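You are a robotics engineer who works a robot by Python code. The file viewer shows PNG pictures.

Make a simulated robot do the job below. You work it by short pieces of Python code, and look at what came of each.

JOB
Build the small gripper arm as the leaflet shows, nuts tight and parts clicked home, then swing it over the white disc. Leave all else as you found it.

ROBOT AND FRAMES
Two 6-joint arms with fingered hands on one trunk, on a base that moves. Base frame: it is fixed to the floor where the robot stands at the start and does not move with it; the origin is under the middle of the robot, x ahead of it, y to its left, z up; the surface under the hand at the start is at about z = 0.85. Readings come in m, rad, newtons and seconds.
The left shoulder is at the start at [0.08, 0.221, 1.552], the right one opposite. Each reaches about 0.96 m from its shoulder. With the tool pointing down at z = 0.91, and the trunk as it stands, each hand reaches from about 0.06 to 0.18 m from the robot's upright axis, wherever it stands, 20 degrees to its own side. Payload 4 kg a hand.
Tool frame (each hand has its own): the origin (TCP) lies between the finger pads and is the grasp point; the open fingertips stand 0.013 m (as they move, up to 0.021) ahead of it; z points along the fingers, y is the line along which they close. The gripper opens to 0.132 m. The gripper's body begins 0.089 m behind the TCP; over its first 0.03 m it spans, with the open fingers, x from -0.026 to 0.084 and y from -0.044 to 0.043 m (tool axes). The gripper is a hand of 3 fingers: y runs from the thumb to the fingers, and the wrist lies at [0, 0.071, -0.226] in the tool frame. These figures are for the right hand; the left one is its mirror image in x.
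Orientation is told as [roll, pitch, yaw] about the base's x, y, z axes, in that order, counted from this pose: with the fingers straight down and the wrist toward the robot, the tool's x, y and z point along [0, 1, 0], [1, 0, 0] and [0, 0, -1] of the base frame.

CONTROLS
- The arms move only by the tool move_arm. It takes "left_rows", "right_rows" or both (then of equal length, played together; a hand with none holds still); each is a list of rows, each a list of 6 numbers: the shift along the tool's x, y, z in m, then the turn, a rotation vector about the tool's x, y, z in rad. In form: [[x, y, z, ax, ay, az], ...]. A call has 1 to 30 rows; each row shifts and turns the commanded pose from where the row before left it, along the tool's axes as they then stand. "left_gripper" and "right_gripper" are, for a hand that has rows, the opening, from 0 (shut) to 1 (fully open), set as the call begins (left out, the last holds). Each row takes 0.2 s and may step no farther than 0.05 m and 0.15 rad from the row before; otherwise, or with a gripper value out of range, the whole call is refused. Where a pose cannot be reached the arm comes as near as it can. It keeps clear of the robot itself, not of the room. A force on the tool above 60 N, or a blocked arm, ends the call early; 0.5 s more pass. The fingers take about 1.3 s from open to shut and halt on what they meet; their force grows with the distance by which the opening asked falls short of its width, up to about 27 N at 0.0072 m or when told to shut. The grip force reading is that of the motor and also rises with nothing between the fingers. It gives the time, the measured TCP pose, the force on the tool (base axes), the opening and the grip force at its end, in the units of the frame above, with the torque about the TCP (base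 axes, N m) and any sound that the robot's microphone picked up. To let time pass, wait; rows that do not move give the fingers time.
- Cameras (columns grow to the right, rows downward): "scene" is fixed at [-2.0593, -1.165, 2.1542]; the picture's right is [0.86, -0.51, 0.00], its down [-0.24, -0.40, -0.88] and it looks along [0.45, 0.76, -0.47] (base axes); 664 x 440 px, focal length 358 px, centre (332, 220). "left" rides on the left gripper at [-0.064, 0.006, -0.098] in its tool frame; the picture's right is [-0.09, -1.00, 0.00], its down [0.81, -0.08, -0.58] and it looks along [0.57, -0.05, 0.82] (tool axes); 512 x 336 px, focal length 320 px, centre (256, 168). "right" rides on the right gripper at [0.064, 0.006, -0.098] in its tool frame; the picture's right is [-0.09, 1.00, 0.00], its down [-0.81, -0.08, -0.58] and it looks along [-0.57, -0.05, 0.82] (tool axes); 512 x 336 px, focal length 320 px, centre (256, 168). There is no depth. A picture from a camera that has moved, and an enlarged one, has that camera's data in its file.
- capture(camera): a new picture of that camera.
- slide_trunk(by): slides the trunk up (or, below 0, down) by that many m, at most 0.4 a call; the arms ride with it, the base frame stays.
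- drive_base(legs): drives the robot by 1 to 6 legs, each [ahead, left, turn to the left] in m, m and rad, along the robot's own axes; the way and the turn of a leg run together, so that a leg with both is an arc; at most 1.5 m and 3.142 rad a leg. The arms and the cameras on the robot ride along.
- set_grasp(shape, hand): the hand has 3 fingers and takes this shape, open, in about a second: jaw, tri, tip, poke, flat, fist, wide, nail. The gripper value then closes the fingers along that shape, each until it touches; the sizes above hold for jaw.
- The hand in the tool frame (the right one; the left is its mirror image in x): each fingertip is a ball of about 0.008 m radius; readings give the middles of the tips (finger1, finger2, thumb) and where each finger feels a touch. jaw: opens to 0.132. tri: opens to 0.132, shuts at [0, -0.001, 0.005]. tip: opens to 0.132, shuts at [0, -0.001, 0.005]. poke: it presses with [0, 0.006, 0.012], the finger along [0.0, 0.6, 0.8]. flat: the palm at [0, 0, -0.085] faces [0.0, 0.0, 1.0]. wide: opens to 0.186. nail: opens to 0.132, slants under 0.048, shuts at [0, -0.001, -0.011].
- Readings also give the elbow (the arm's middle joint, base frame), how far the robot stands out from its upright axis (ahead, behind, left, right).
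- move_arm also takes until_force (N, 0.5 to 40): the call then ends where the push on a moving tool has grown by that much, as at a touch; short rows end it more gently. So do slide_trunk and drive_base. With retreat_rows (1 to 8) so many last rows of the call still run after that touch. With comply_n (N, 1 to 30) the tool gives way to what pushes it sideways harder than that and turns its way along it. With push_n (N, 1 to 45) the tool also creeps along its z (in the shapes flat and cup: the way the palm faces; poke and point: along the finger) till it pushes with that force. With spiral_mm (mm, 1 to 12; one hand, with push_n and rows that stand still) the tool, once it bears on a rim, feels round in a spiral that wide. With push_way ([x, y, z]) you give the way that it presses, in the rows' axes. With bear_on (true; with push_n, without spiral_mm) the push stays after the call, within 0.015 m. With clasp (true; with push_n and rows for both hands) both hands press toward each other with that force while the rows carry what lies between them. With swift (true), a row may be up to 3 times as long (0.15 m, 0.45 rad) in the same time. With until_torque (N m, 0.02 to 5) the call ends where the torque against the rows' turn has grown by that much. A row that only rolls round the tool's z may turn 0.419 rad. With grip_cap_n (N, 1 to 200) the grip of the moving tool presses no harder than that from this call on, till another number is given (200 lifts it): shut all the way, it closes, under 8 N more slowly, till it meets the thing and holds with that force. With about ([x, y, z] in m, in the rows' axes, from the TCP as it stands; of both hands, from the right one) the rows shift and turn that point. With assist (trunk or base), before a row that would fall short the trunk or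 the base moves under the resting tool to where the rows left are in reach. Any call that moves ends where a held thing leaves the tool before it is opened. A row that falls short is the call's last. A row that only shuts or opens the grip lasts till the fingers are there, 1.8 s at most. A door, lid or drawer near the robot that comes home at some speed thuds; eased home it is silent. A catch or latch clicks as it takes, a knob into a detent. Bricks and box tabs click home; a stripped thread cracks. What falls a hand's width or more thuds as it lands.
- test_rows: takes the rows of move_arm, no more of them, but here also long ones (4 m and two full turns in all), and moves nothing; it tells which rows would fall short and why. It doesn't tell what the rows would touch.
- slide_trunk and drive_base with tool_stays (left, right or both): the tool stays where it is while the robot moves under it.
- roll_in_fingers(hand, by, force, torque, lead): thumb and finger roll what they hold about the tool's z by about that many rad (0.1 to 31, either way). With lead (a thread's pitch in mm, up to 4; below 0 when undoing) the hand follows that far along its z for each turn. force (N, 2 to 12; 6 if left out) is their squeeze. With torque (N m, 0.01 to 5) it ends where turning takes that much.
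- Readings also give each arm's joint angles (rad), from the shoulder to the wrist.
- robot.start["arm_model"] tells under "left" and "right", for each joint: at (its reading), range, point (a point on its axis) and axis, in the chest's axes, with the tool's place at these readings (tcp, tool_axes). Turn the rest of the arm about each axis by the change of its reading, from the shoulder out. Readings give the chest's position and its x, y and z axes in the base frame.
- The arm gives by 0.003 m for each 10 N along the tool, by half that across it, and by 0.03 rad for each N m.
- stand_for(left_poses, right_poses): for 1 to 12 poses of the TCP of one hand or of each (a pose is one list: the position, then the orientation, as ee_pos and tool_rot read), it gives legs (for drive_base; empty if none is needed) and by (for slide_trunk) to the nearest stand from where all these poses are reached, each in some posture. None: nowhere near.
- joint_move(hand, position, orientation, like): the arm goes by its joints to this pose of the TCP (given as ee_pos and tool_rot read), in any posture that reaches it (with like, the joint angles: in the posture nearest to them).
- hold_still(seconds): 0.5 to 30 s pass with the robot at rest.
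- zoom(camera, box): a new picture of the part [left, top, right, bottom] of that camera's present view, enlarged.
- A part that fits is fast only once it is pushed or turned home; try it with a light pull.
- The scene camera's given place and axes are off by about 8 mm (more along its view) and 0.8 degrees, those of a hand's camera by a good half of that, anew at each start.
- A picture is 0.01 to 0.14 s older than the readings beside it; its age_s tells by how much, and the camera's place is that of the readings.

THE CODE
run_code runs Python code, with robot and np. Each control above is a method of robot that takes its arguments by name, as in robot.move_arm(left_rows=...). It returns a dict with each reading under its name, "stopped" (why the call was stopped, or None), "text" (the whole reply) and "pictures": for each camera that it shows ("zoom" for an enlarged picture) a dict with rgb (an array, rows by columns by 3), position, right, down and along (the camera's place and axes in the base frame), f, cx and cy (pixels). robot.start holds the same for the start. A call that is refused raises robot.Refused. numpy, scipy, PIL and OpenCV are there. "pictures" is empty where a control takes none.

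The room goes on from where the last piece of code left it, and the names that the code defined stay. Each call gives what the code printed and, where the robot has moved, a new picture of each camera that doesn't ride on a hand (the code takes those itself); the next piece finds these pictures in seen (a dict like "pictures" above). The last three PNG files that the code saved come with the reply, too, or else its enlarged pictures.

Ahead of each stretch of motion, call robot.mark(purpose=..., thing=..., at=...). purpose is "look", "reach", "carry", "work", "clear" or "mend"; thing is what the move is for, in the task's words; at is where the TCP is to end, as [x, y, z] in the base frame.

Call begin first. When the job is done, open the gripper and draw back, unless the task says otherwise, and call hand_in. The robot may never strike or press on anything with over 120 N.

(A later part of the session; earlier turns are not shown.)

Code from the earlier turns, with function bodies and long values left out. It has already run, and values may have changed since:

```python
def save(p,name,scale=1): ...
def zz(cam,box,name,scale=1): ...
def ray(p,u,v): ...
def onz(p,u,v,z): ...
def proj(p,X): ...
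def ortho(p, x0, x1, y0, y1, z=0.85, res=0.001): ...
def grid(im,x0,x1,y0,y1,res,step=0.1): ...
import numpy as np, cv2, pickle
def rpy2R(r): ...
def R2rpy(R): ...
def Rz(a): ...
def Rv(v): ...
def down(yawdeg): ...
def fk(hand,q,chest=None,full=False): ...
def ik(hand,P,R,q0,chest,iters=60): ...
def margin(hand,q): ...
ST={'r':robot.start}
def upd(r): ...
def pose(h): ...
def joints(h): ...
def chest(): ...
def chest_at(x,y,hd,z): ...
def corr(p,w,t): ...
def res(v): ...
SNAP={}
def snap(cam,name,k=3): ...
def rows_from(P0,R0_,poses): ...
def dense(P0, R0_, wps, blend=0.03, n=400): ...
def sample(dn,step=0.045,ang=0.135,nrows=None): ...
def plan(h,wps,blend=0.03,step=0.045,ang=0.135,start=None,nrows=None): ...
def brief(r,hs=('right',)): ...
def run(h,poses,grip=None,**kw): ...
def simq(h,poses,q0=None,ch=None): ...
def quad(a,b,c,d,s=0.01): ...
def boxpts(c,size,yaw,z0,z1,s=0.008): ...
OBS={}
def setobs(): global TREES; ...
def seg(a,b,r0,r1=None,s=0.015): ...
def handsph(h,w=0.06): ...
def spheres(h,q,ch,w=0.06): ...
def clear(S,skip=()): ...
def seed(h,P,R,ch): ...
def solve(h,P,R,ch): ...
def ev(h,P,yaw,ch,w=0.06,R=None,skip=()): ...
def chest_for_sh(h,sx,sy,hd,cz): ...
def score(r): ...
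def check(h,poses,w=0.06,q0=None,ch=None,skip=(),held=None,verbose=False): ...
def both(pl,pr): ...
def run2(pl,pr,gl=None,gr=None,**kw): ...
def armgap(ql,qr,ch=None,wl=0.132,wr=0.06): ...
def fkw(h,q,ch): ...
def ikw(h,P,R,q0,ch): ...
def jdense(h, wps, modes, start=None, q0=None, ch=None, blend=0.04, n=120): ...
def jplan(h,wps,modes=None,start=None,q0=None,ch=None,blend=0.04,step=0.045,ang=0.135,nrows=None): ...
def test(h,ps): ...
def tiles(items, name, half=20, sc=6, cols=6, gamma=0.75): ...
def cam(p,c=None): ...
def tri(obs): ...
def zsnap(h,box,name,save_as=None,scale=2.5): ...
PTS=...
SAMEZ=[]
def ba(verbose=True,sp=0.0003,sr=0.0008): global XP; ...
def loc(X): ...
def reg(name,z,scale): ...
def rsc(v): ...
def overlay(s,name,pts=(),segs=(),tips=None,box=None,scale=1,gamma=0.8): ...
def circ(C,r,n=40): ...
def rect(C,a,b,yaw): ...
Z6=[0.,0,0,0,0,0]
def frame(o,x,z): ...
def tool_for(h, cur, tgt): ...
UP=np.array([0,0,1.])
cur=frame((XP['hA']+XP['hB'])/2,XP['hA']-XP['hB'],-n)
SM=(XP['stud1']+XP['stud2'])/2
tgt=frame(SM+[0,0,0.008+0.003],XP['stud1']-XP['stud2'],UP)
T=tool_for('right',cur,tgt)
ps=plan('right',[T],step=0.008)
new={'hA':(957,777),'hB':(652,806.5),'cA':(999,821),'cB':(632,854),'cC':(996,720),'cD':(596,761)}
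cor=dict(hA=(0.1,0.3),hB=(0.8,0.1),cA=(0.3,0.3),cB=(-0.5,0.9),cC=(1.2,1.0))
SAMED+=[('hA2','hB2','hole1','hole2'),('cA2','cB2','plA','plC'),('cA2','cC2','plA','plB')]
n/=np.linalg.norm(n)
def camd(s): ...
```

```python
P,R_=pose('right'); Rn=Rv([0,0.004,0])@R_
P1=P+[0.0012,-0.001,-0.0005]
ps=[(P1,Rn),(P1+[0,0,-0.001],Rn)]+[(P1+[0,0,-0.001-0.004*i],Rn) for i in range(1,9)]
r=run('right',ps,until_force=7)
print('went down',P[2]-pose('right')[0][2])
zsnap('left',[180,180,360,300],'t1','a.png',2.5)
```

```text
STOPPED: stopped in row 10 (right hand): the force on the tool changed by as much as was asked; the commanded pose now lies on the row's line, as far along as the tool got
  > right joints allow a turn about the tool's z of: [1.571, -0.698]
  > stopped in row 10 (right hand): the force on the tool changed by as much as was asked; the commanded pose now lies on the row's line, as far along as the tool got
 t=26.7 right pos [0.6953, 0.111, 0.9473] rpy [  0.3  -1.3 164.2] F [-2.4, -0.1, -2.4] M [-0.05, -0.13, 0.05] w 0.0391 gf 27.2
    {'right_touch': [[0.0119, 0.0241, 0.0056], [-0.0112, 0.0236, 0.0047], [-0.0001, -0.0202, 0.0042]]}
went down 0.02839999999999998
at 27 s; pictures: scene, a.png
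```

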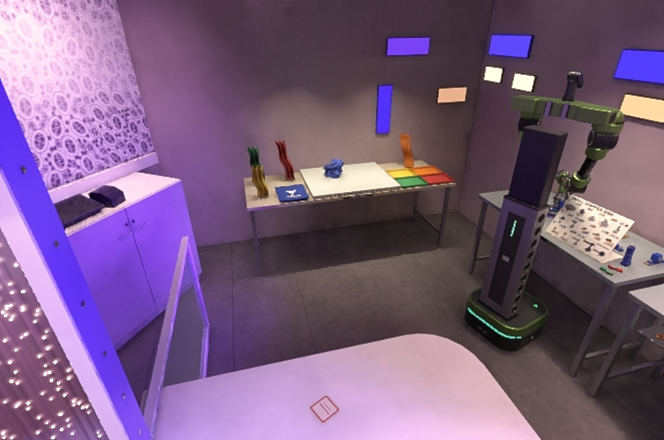

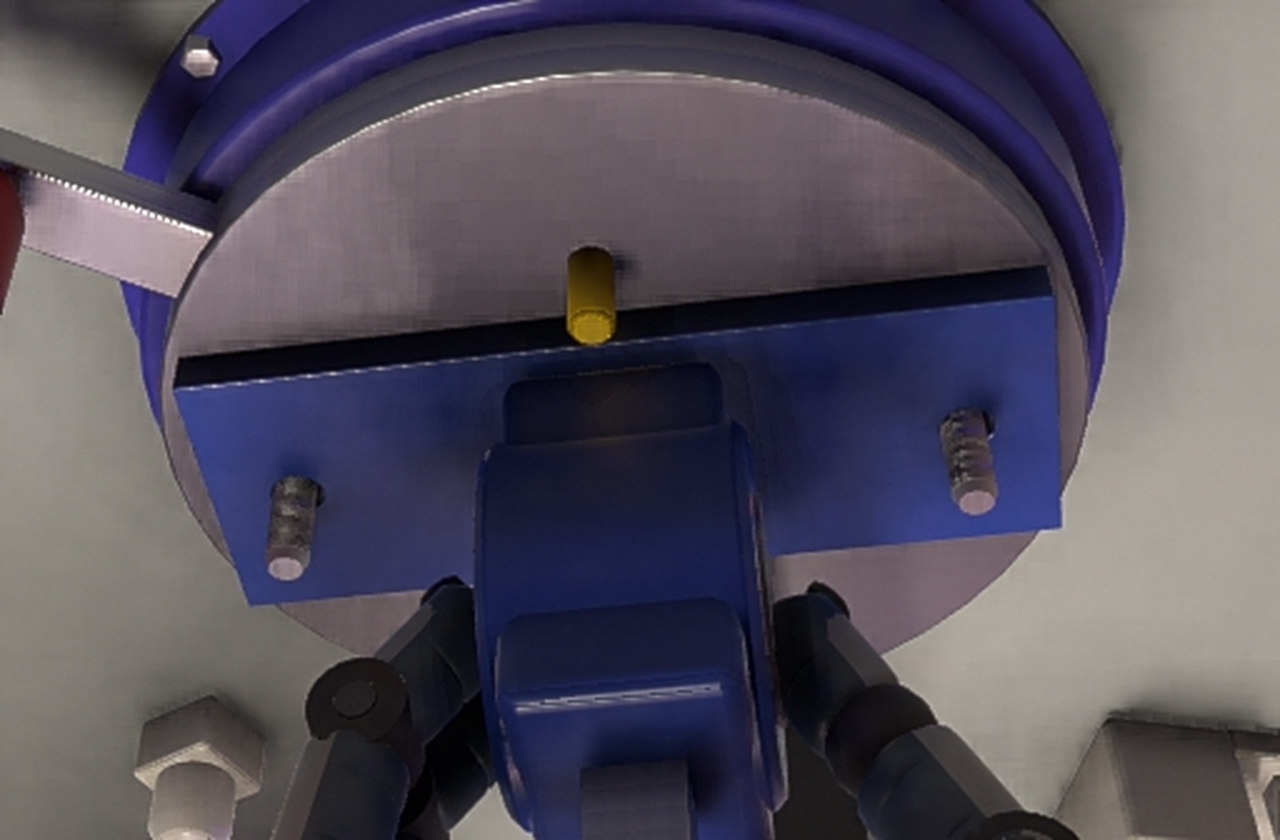

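```python
snap('right','R7')
robot.mark(purpose='clear',thing='shoulder',at=list(pose('right')[0]+[0,0,0.07]))
r=brief(robot.move_arm(right_rows=[Z6],right_gripper=0.5))
snap('right','R8')
```

```text
> right joints allow a turn about the tool's z of: [1.571, -0.698]
 t=27.9 right pos [0.6954, 0.1111, 0.947] rpy [  0.3  -1.4 164.1] F [0.1, 0.5, 0.6] M [0.04, -0.02, -0.04] w 0.0652 gf 0.2
    {'right_mean force': [-0.92, -0.03, -0.97]}
at 28 s; pictures: scene, R7.png, R8.png
```

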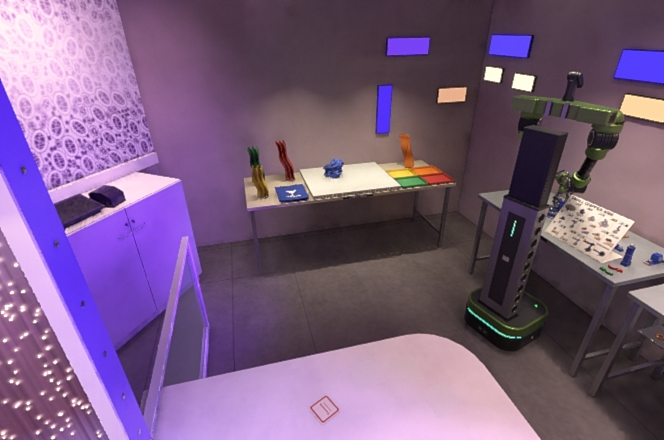

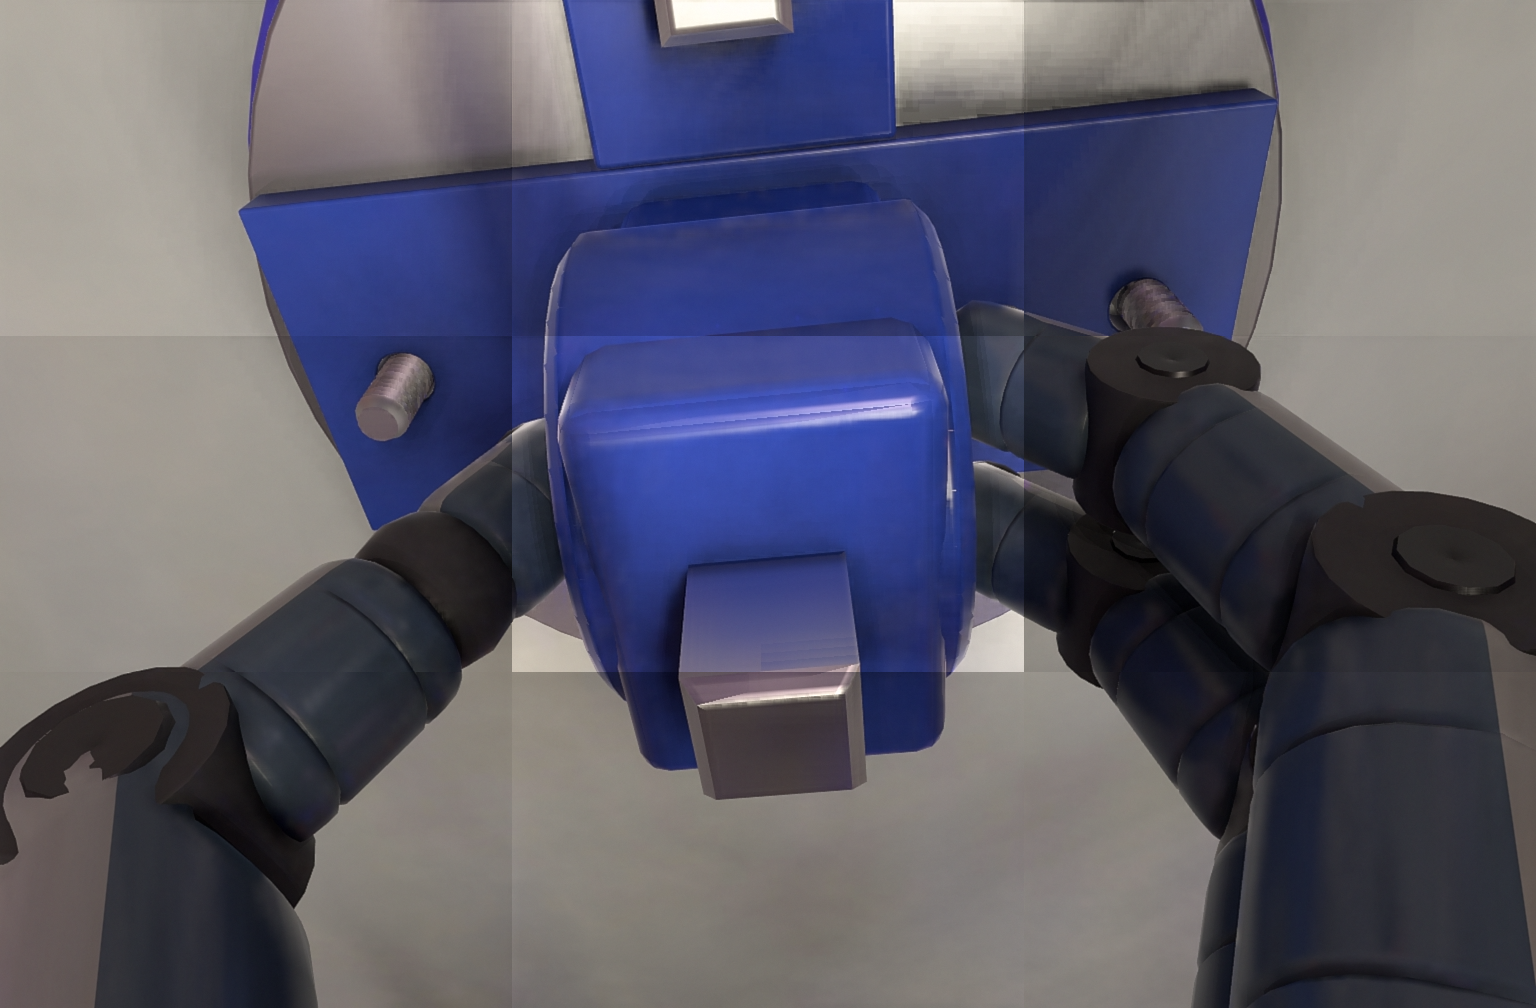

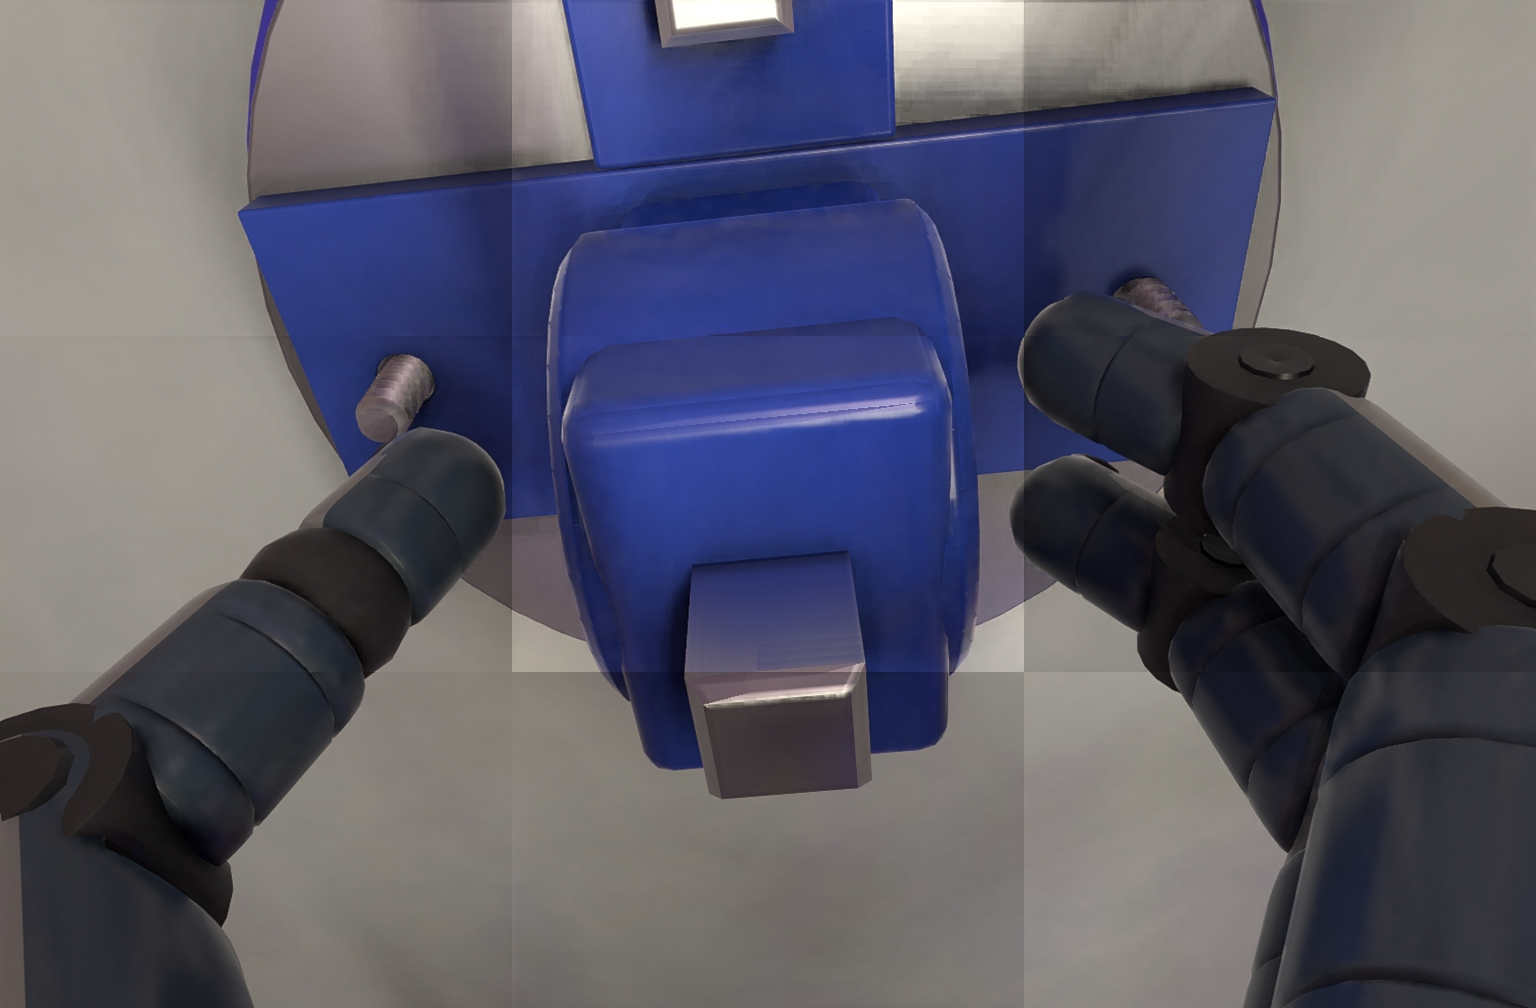

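```python
print(proj(cam('R7'),XP['stud1']))
PTS['stud1']['R7']=(378,422.5); ba(False); print(XP['stud1'],XP['stud2'])
TC=(XP['stud1']+XP['stud2'])/2; FRONT=74.25
OBS['shoulder']=np.vstack([boxpts(TC,(0.064,0.046),FRONT,0.9,0.958),boxpts(TC,(0.05,0.036),FRONT,0.9,0.968),boxpts(TC,(0.016,0.016),FRONT,0.9,0.985)]); setobs()
P,R_=pose('right'); HW=np.array([0.756,-0.226,0.925])
ps=jplan('right',[(P+[0,0,0.075],R_),(HW+[0,0,0.05],down(74)),(HW,down(74))],'cjc')
check('right',ps,0.066,verbose=True); test('right',ps)
```

```text
[379.351  428.6342]
left  [-6.26 -0.4  -4.92  1.    2.05  4.43] +- [2.4 2.7 2.8 1.4 1.5 2.3]
right [ 4.21 -6.24  2.1   2.24  2.14  0.66] +- [3.2 2.5 2.6 0.7 0.9 2. ]
rms px {'L1': 0.22, 'L2': 0.22, 'L3': 0.21, 'L4': 0.14, 'R0': 0.27, 'R1': 0.15, 'R2': 0.24, 'R3': 0.1, 'R5': 0.08, 'R6': 0.07, 'R7': 0.02}
[0.7516 0.0973 0.9181] [0.6359 0.1299 0.9181]
0 [0.6954 0.1111 0.9733] [-0.73  0.31  0.    1.28 -0.59 -1.25 -2.04] m0.76 c0.011 shoulder e0.0000
1 [0.7005 0.101  1.0136] [-0.71  0.3   0.    1.4  -0.58 -1.37 -2.08] m0.64 c0.026 shoulder e0.0000
2 [0.7125 0.0756 1.0148] [-0.65  0.31  0.    1.4  -0.58 -1.42 -2.02] m0.59 c0.019 shoulder e0.0000
3 [0.7234 0.0497 1.0099] [-0.6   0.31  0.    1.38 -0.59 -1.46 -1.95] m0.55 c0.023 shoulder e0.0000
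4 [0.7331 0.0232 1.0053] [-0.55  0.32  0.    1.37 -0.6  -1.49 -1.88] m0.52 c0.036 shoulder e0.0000
5 [ 0.7416 -0.0039  1.0009] [-0.49  0.32  0.    1.35 -0.61 -1.53 -1.81] m0.48 c0.041 leaflet e0.0000
6 [ 0.7488 -0.0316  0.9968] [-0.44  0.33  0.    1.33 -0.61 -1.56 -1.74] m0.44 c0.040 leaflet e0.0000
7 [ 0.7545 -0.0599  0.9928] [-0.38  0.33  0.    1.31 -0.62 -1.6  -1.67] m0.41 c0.039 leaflet e0.0000
8 [ 0.7587 -0.0887  0.9891] [-0.33  0.34  0.    1.29 -0.63 -1.63 -1.6 ] m0.37 c0.040 leaflet e0.0000
9 [ 0.7612 -0.118   0.9856] [-0.27  0.34  0.    1.27 -0.64 -1.67 -1.53] m0.34 c0.041 leaflet e0.0000
10 [ 0.7621 -0.1477  0.9823] [-0.22  0.35  0.    1.25 -0.64 -1.7  -1.47] m0.30 c0.042 leaflet e0.0000
11 [ 0.7611 -0.1778  0.9793] [-0.17  0.35  0.    1.23 -0.65 -1.74 -1.4 ] m0.27 c0.044 leaflet e0.0000
12 [ 0.7583 -0.208   0.9739] [-0.11  0.36  0.    1.21 -0.66 -1.77 -1.32] m0.24 c0.045 leaflet e0.0000
13 [ 0.756  -0.226   0.9447] [-0.08  0.38  0.    1.09 -0.65 -1.72 -1.22] m0.29 c0.041 leaflet e0.0000
14 [ 0.756 -0.226  0.925] [-0.08  0.39  0.    1.   -0.65 -1.66 -1.18] m0.35 c0.036 palm e0.0000
right: 15 rows, ikerr 0.0000, margin 0.24 @12, clear 0.011 shoulder @0, dq 0.12
  test: every row is in reach
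at 28 s; pictures: scene
```

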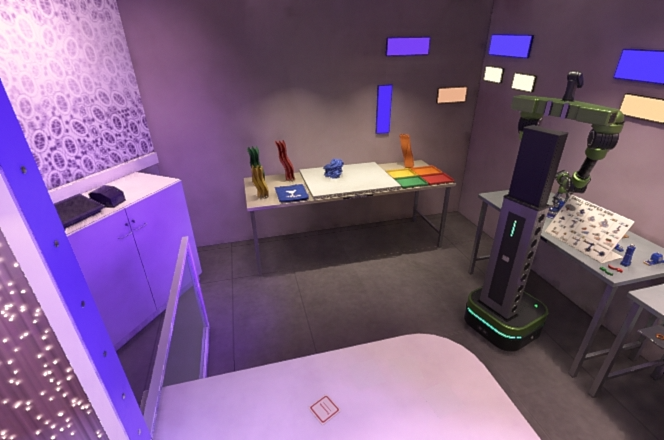

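```python
robot.mark(purpose='reach',thing='washer on the ridge',at=[0.756,-0.226,0.87])
run('right',ps)
r=brief(robot.set_grasp(shape='nail',hand='right')); print(r['right_fingertips'])
snap('right','R9')
```

```text
> right joints allow a turn about the tool's z of: [4.363, -1.571]
 t=32.2 right pos [0.7584, -0.2262, 0.9241] rpy [ 0.3  0.2 73.9] F [-0.1, -0.3, 0.4] M [-0.02, 0.0, 0.01] w 0.0653 gf 0.0
 t=33.1 right pos [0.7585, -0.2261, 0.9241] rpy [ 0.2  0.1 73.9] F [-0.1, 0.2, 0.0] M [0.0, -0.04, -0.04] w 0.1312 gf 0.0
[[0.012, 0.0732, 0.0055], [-0.0114, 0.0717, 0.0057], [-0.0002, -0.075, 0.004]]
at 33 s; pictures: scene, R9.png
```

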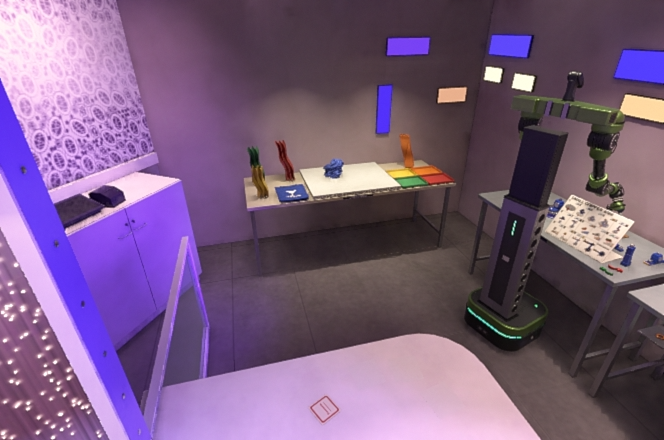

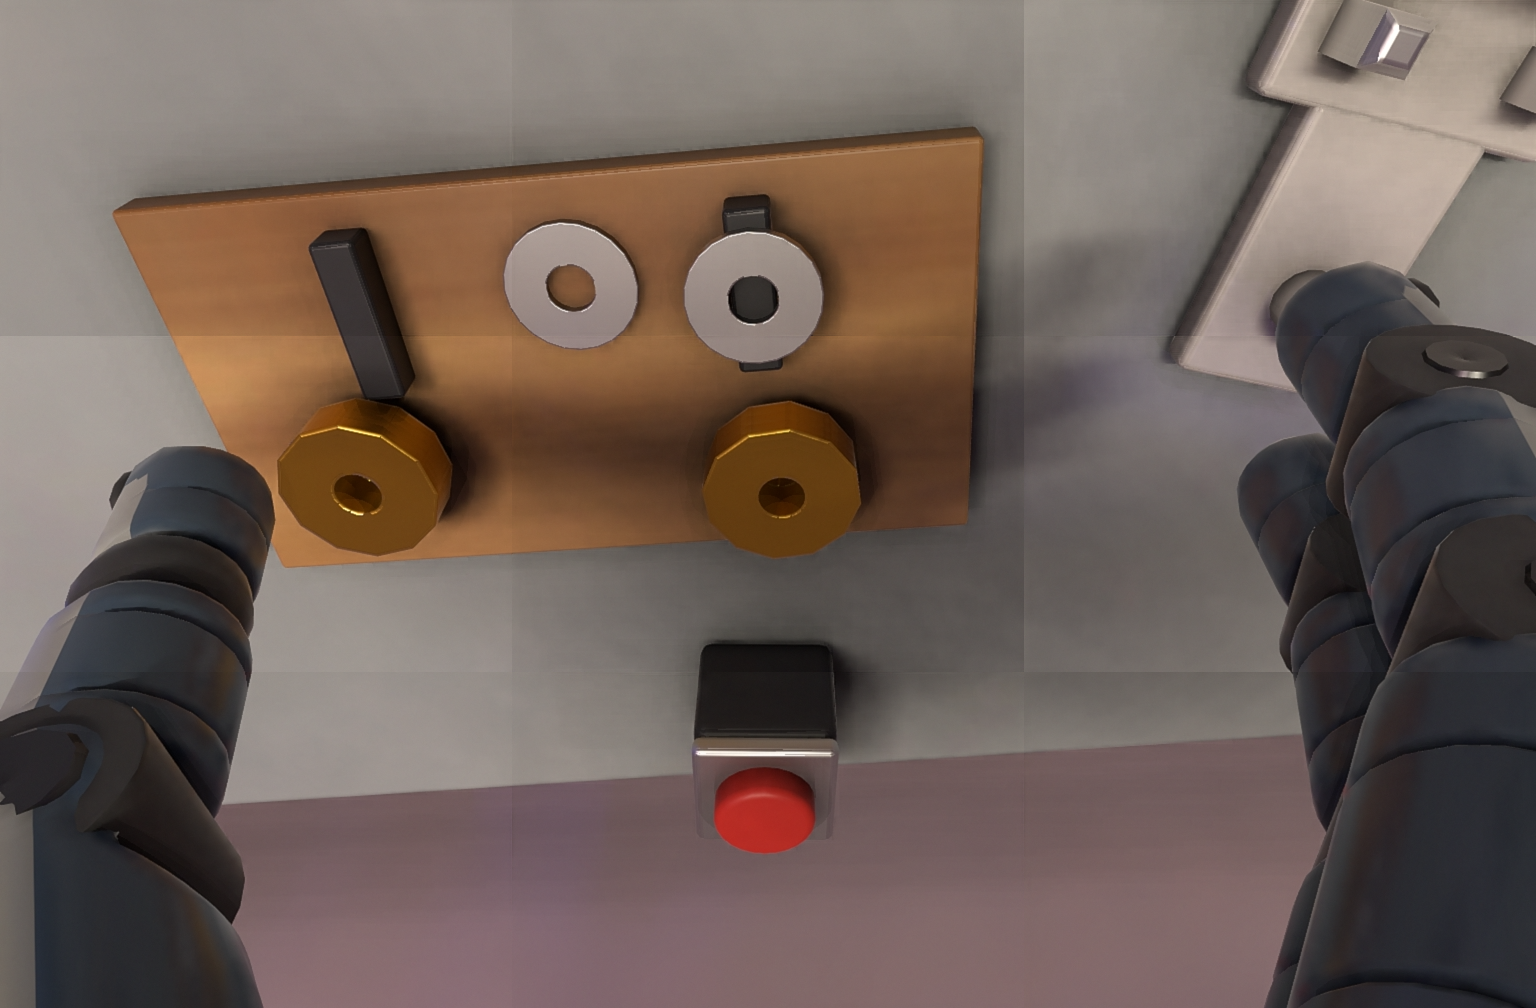

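```python
PTS['trayNR']['R9']=(113,213); PTS['trayNL']['R9']=(984,138); PTS['trayFR']['R9']=(285,568); PTS['trayFL']['R9']=(967.5,523.5); PTS['wash2']['R9']=(571,288); PTS['nut2']['R9']=(357,495)
PTS['wash1']={'R0':(1041,379),'R9':(753.5,299)}; PTS['nut1']={'R0':(1156.5,404),'R9':(782,497),'L1':(1438.5,413)}
SAMEZ.append(['nut1','nut2'])
ba(False)
for k in ['wash1','wash2','nut1','nut2','trayNR','trayFL','stud1']: print(k,XP[k])
c=camd('R9'); z=XP['wash1'][2]
print('washer dia',np.linalg.norm(onz(c,684,297,z)-onz(c,824,297,z)),'hole',np.linalg.norm(onz(c,728,299,z)-onz(c,779,299,z)))
z=XP['nut1'][2]; print('nut dia',np.linalg.norm(onz(c,703,495,z)-onz(c,861,497,z)),'hole',np.linalg.norm(onz(c,758,497,z)-onz(c,805,497,z)))
print('ridge',onz(c,747,213,XP['wash1'][2]-0.002),onz(c,761,370,XP['wash1'][2]-0.002),onz(c,335,247,XP['wash1'][2]-0.002),onz(c,384,398,XP['wash1'][2]-0.002))
print(DP[('right',tuple(SNAP['R9']['P']))]*1000)
T=XP['wash1'].copy(); T[2]=0.895
ps=plan('right',[(T,down(74))],step=0.008)
ps+= [ps[-1]]*1
r=run('right',ps,grip=0.036/0.132); print(r['right_fingertips'])
snap('right','R10')
```

```text
left  [-6.32  0.08 -5.19  1.3   1.92  5.1 ] +- [2.3 2.6 2.6 1.4 1.3 2.3]
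right [ 3.72 -6.55  2.62  2.48  2.1   1.11] +- [2.3 2.2 2.3 0.6 0.7 2. ]
rms px {'L1': 0.29, 'L2': 0.23, 'L3': 0.2, 'L4': 0.12, 'R0': 0.37, 'R1': 0.18, 'R2': 0.29, 'R3': 0.11, 'R5': 0.07, 'R6': 0.06, 'R7': 0.02, 'R9': 0.36}
wash1 [ 0.7574 -0.2286  0.8659]
wash2 [ 0.7463 -0.2595  0.8586]
nut1 [ 0.7935 -0.2373  0.8728]
nut2 [ 0.7635 -0.3114  0.8731]
trayNR [ 0.7055 -0.3279  0.8563]
trayFL [ 0.825  -0.2071  0.8563]
stud1 [0.7516 0.097  0.9177]
washer dia 0.024080499799829246 hole 0.008783453339389513
nut dia 0.029730991437299324 hole 0.008848815868419957
ridge [ 0.7437 -0.2243  0.8639] [ 0.7714 -0.2329  0.8639] [ 0.7235 -0.2913  0.8639] [ 0.751  -0.3005  0.8639]
[ 1.6181  0.1412 -0.0861 -0.0032  0.4906 -0.066 ]
  > right joints allow a turn about the tool's z of: [0.873, -1.571]
 t=34.9 right pos [0.7557, -0.2298, 0.8958] rpy [ 0.2  0.2 74.3] F [0.3, 0.4, -0.4] M [0.0, 0.0, -0.01] w 0.0369 gf 0.2
[[0.0127, 0.0266, -0.0108], [-0.0124, 0.0274, -0.0111], [0.0002, -0.0267, -0.0124]]
at 35 s; pictures: scene, R10.png
```

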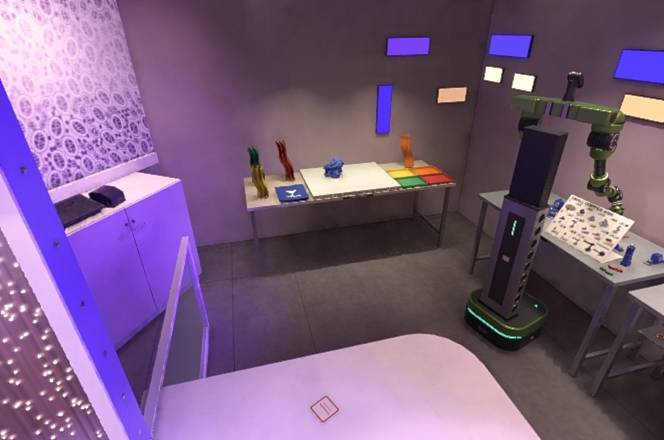

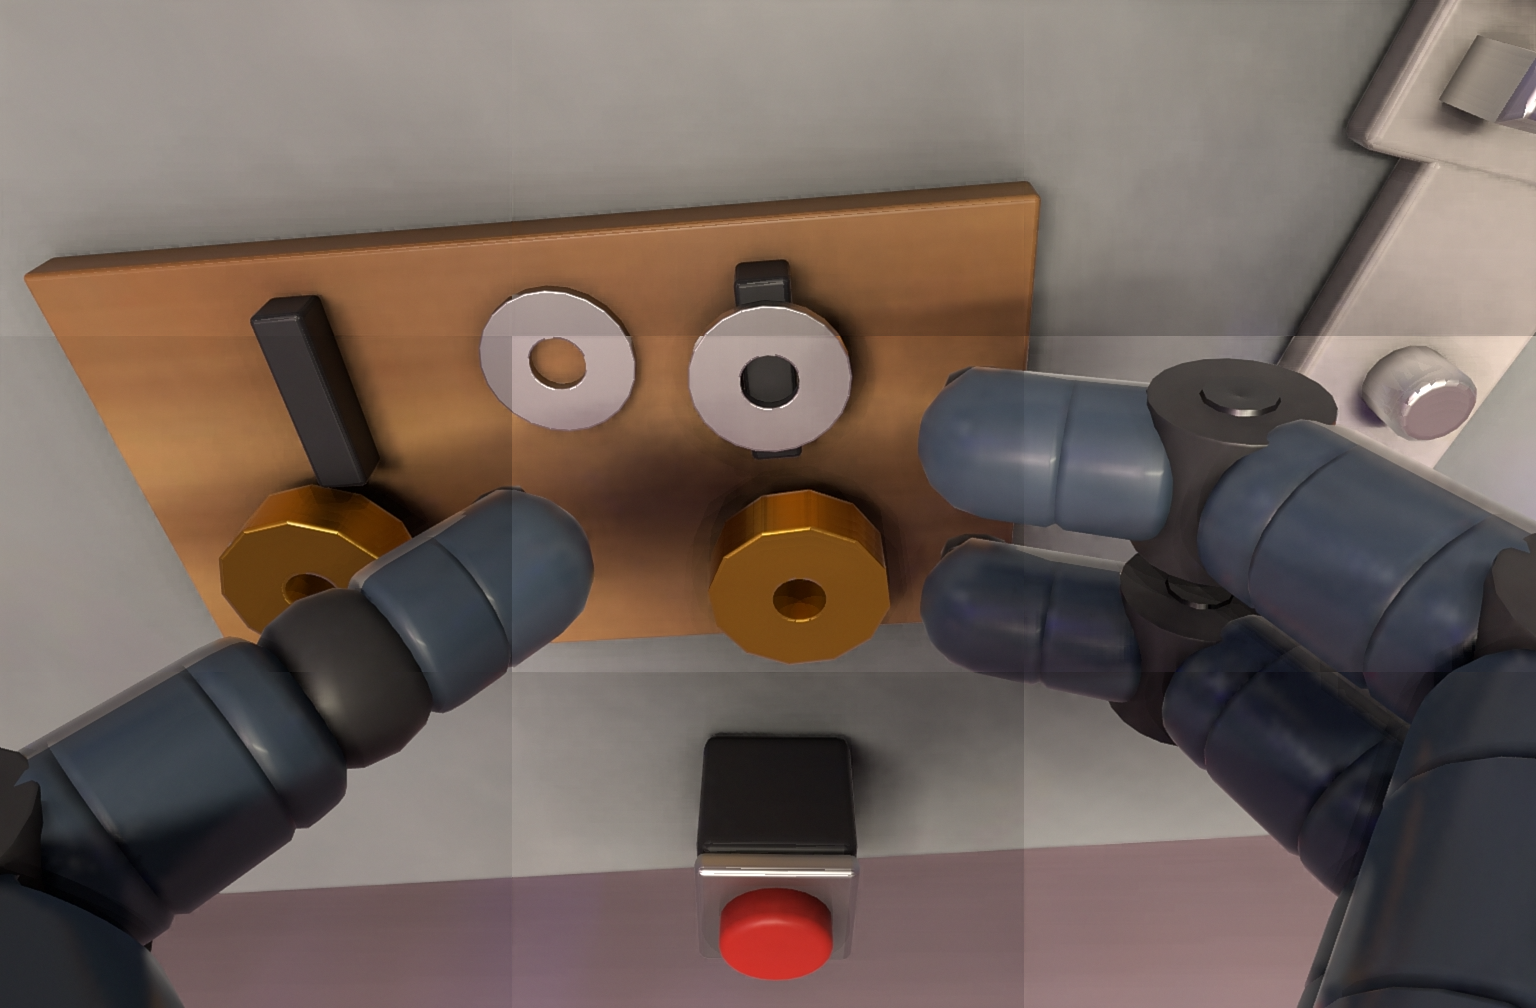

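```python
PTS['trayNR']['R10']=(24,275); PTS['trayNL']['R10']=(1041,196); PTS['wash2']['R10']=(557.5,362.5); PTS['wash1']['R10']=(769.5,382); PTS['nut1']['R10']=(799.5,600); PTS['ppeg']['R10']=(1436,409)
ba(False)
for k in ['wash1','wash2','nut1','trayNR']: print(k,XP[k])
print(DP[('right',tuple(SNAP['R10']['P']))]*1000)
overlay('R10','a.png',tips=ST['r']['right_fingertips'],box=(400,280,1200,760),scale=2,pts=[XP['wash1'],XP['wash2']])
zsnap('scene',[590,150,650,215],'t1','b.png',2)
```

```text
left  [-6.37  0.19 -5.78  1.18  2.06  5.06] +- [2.2 2.6 2.5 1.4 1.3 2.2]
right [ 3.18 -6.53  3.62  2.53  2.07  1.05] +- [2.1 2.2 2.3 0.6 0.7 2. ]
rms px {'L1': 0.34, 'L2': 0.24, 'L3': 0.23, 'L4': 0.11, 'R0': 0.38, 'R1': 0.18, 'R10': 0.28, 'R2': 0.29, 'R3': 0.11, 'R5': 0.08, 'R6': 0.06, 'R7': 0.03, 'R9': 0.37}
wash1 [ 0.7576 -0.2286  0.8663]
wash2 [ 0.7465 -0.2595  0.8587]
nut1 [ 0.7937 -0.2374  0.8729]
trayNR [ 0.7056 -0.3279  0.8563]
[ 0.3413  0.3588 -1.2425 -0.6958  0.0015  0.2211]
at 35 s; pictures: a.png, b.png
```

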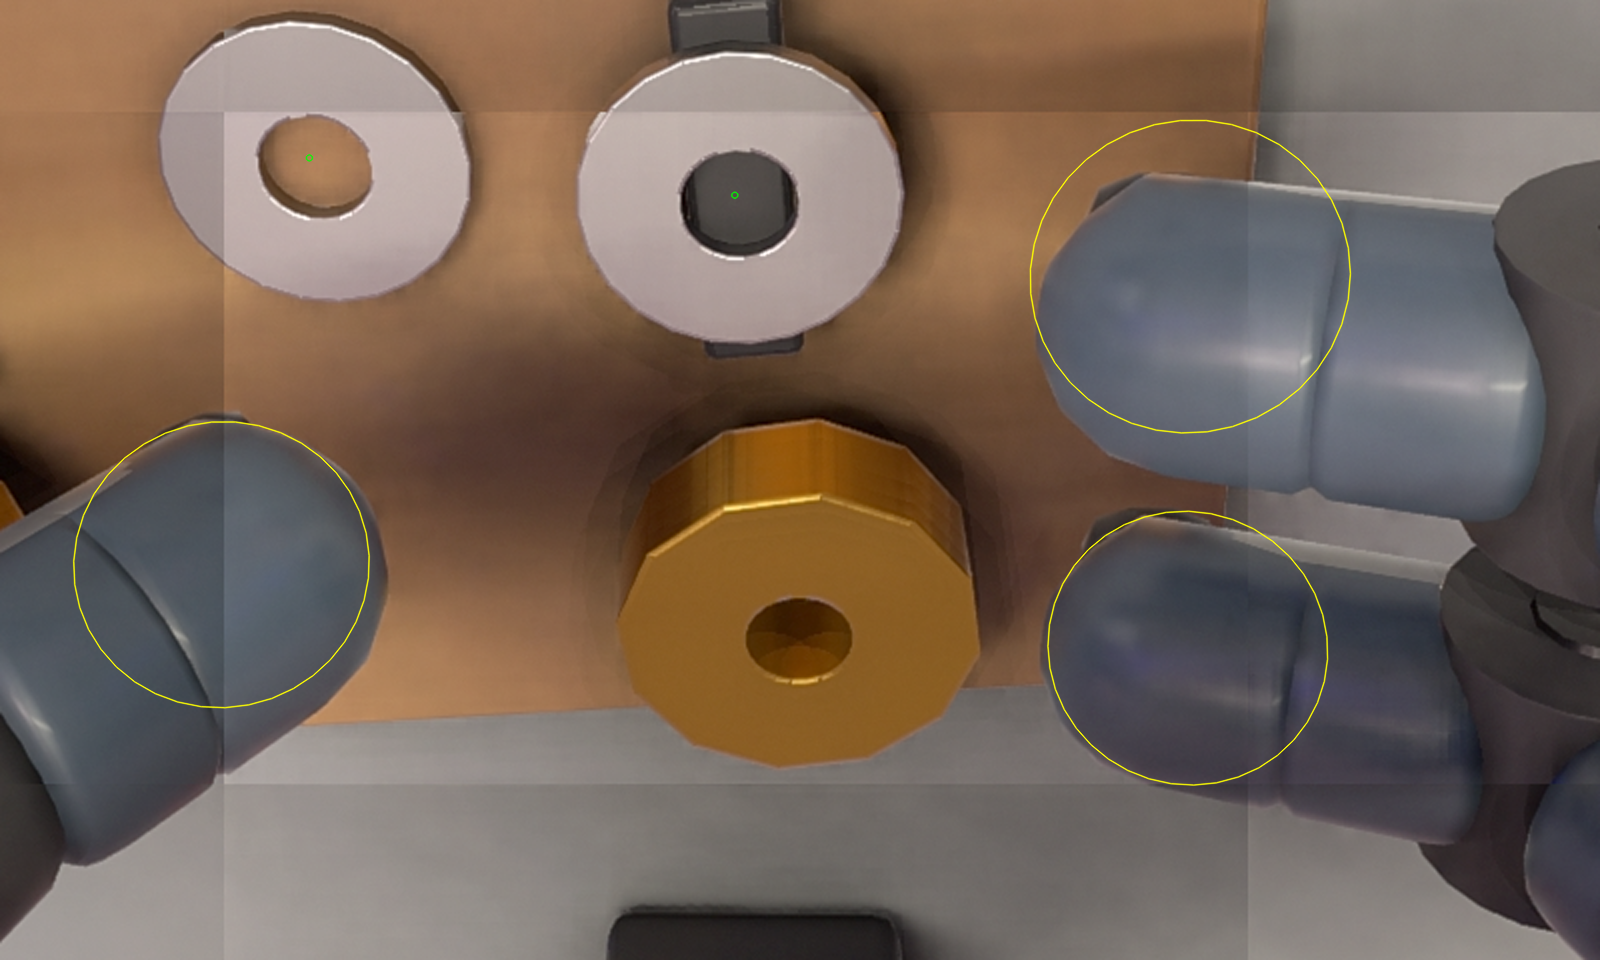

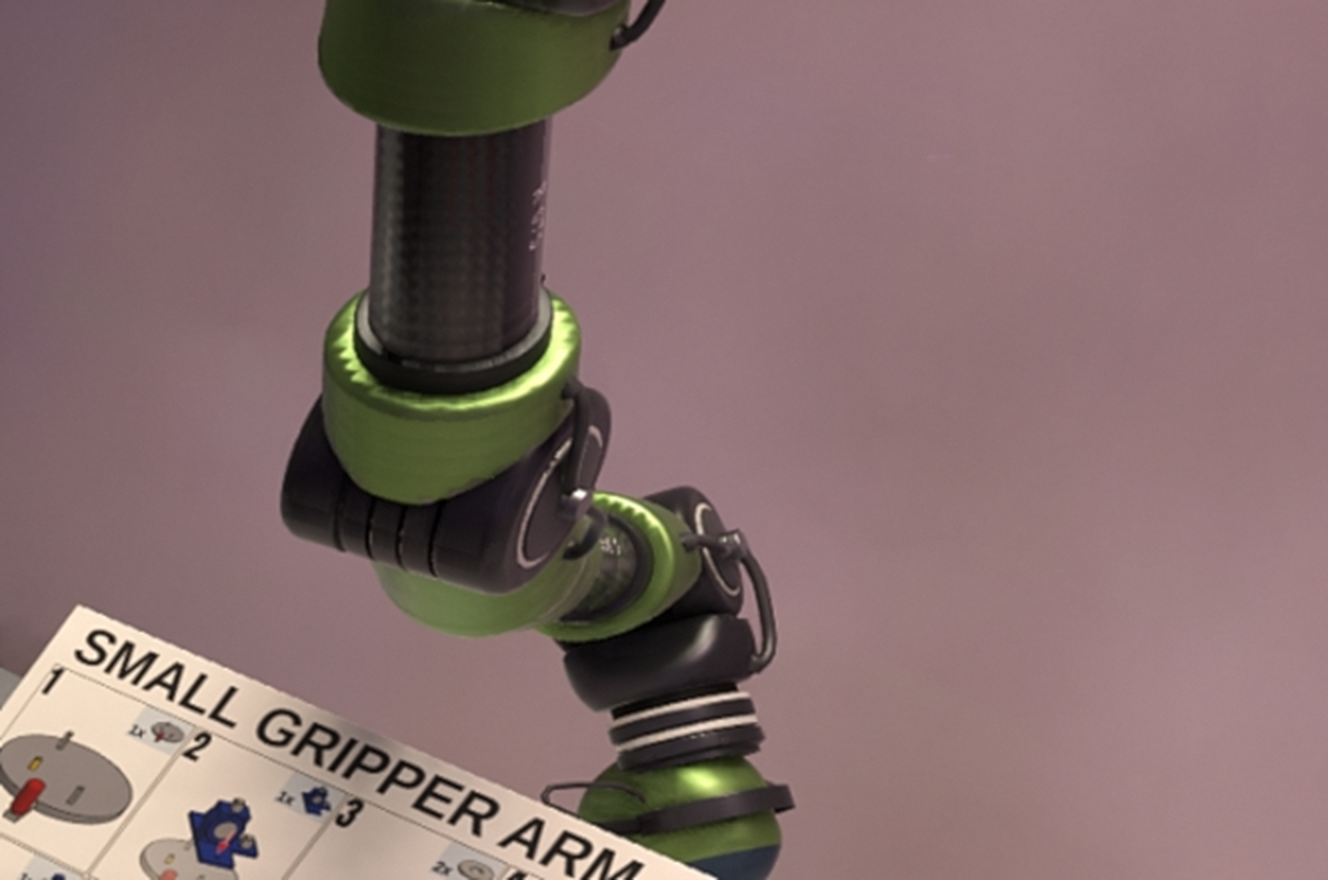

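```python
W=onz(cam('R10'),769.5,382,XP['wash1'][2]); print(W)
P,R_=pose('right'); T=np.array([W[0],W[1],0.8558])+R_[:,1]*0.001
ps=plan('right',[(T+[0,0,0.02],down(74)),(T,down(74))],step=0.006,blend=0.005)
check('right',ps,0.032,skip=('tray',))
r=run('right',ps,grip=0.032/0.132,until_force=2.5); print(T,r['right_fingertips'])
zsnap('right',[150,100,370,245],'t1','a.png',2.5); overlay('t1','a.png',tips=r['right_fingertips'],pts=[XP['wash1'],XP['wash2']])
```

```text
[ 0.7584 -0.2286  0.8663]
right: 8 rows, ikerr 0.0000, margin 0.45 @0, clear 0.022 palm @7, dq 0.06
  > right joints allow a turn about the tool's z of: [0.0, -1.745]
 t=37.5 right pos [0.7601, -0.2259, 0.8576] rpy [-0.5 -0.1 73.7] F [0.0, -0.2, 2.2] M [-0.05, 0.03, 0.03] w 0.0308 gf 0.0
    {'right_touch': [None, None, [0.0032, -0.0243, -0.0015]]}
[ 0.7586 -0.2276  0.8558] [[0.0128, 0.0237, -0.0113], [-0.0117, 0.0244, -0.0098], [-0.0005, -0.0245, -0.0123]]
at 37 s; pictures: scene, a.png
```

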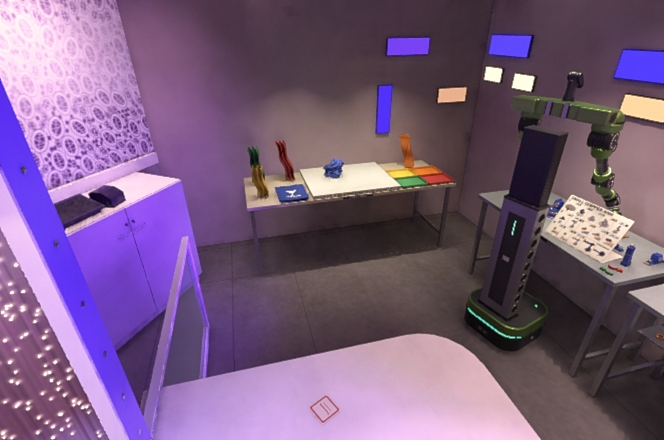

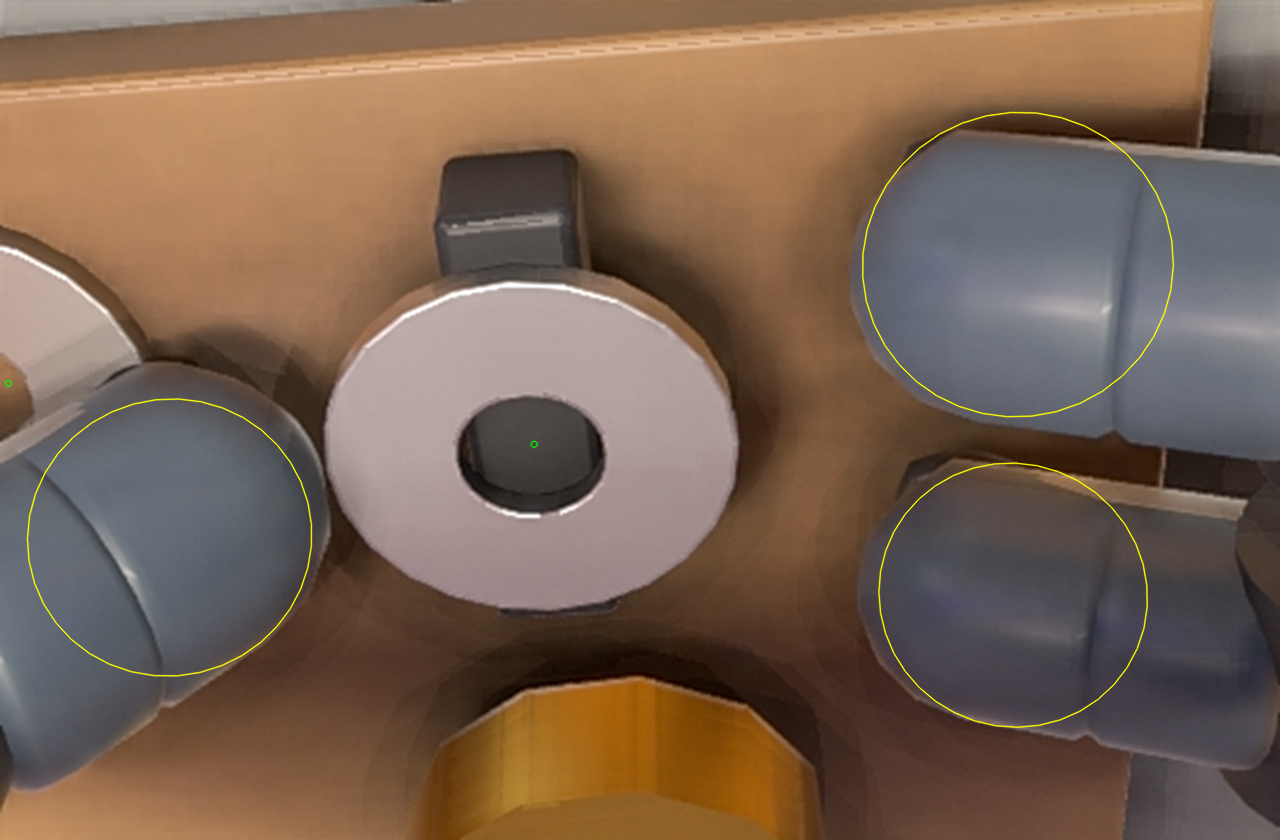

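```python
def intool(h,X):
    P,R=pose(h); return R.T@(np.array(X)-P)
W=onz(cam('t1'),532,456,XP['wash1'][2]); print(W,intool('right',W))
P,R_=pose('right'); Rn=down(74)
T=W-Rn[:,1]*0.001; T[2]=P[2]+0.0049+0.0005
run('right',[(P+[0,0,0.003],R_),(T,Rn)])
zsnap('right',[150,100,370,245],'t1','a.png',2.5); W=onz(cam('t1'),532,456,XP['wash1'][2])
overlay('t1','a.png',tips=ST['r']['right_fingertips'],pts=[XP['wash1'],XP['wash2']])
```

```text
[ 0.7583 -0.2291  0.8663] [ 0.0007 -0.0035 -0.0088]
  > right joints allow a turn about the tool's z of: [0.175, -1.571]
 t=38.3 right pos [0.7559, -0.2297, 0.8611] rpy [ 0.3 -0.2 74.3] F [0.1, 0.3, -0.6] M [0.0, 0.01, -0.02] w 0.0316 gf 0.1
at 38 s; pictures: scene, a.png
```

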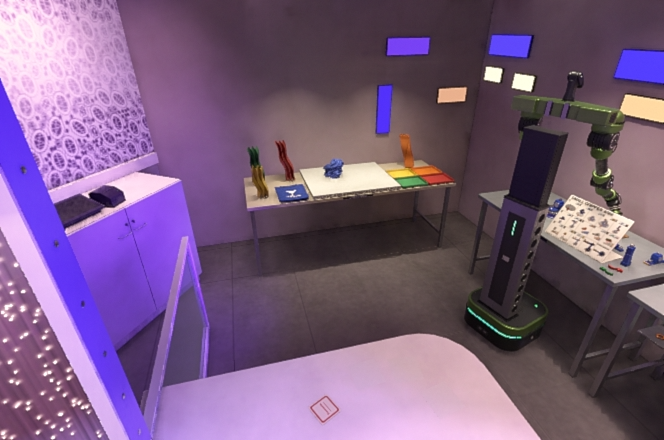

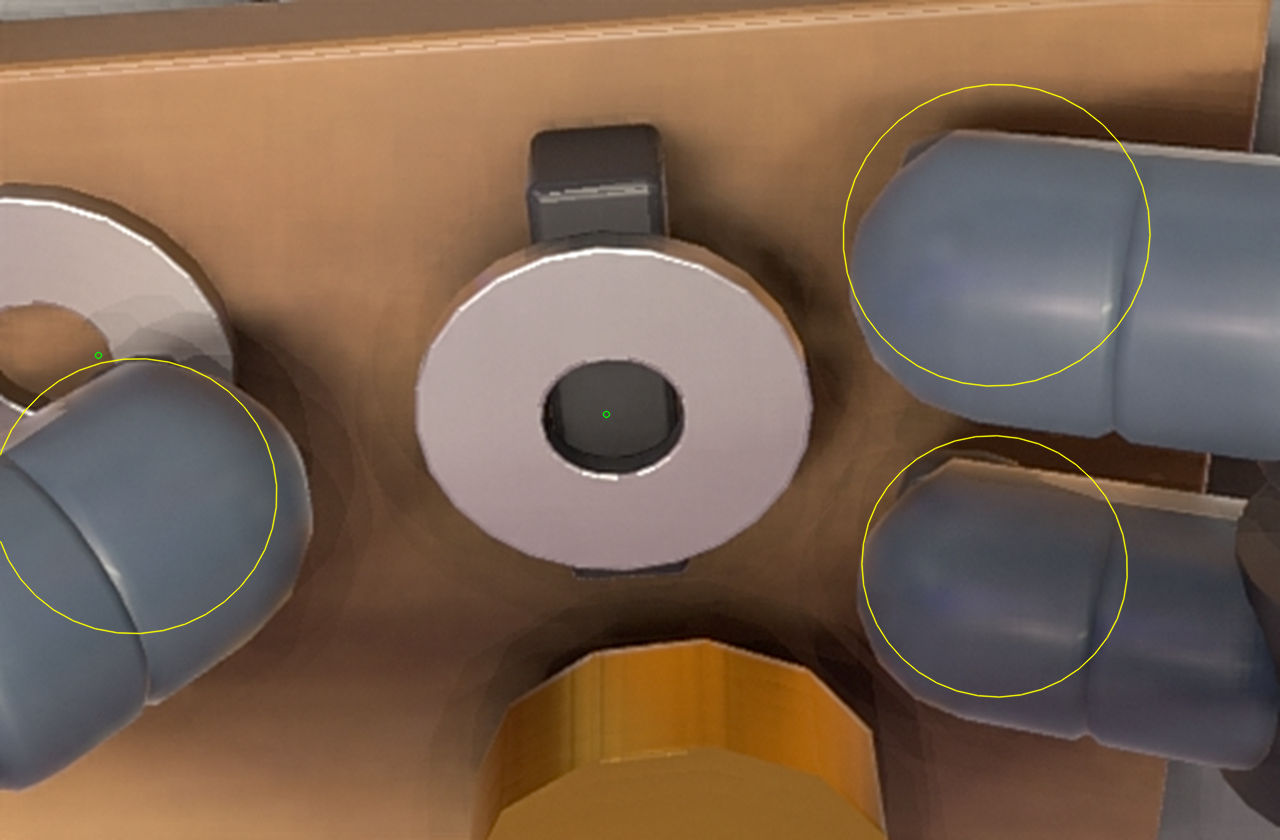

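```python
W=onz(cam('t1'),613,419,XP['wash1'][2]); d=intool('right',W); print(d)
r=brief(robot.move_arm(right_rows=[[d[0]*0.8,d[1]-0.001,-0.0014,0,0,0],Z6]))
r=brief(robot.move_arm(right_rows=[Z6],right_gripper=0.0,grip_cap_n=5)); print(r['right_fingertips'])
zsnap('right',[150,100,370,245],'t1','a.png',2.5)
```

```text
[-0.0017  0.0019 -0.0052]
  > right joints allow a turn about the tool's z of: [0.175, -1.571]
 t=39.5 right pos [0.7573, -0.2291, 0.8632] rpy [ 0.2 -0.2 74.3] F [0.7, -0.4, -0.4] M [-0.01, 0.0, -0.01] w 0.0316 gf 0.0
  > right joints allow a turn about the tool's z of: [0.175, -1.571]
 t=41.0 right pos [0.7574, -0.2292, 0.8634] rpy [ 0.3 -0.1 74.3] F [-0.5, 0.1, 0.3] M [0.04, -0.03, -0.01] w 0.0097 gf 5.2
    {'right_mean force': [-0.02, 0.01, 0.35], 'right_touch': [[0.0088, 0.0081, -0.0065], [-0.0072, 0.0074, -0.0062], [0.0017, -0.0122, -0.0018]]}
[[0.012, 0.0128, -0.0114], [-0.0121, 0.0123, -0.0109], [-0.0001, -0.0135, -0.012]]
at 41 s; pictures: scene, a.png
```

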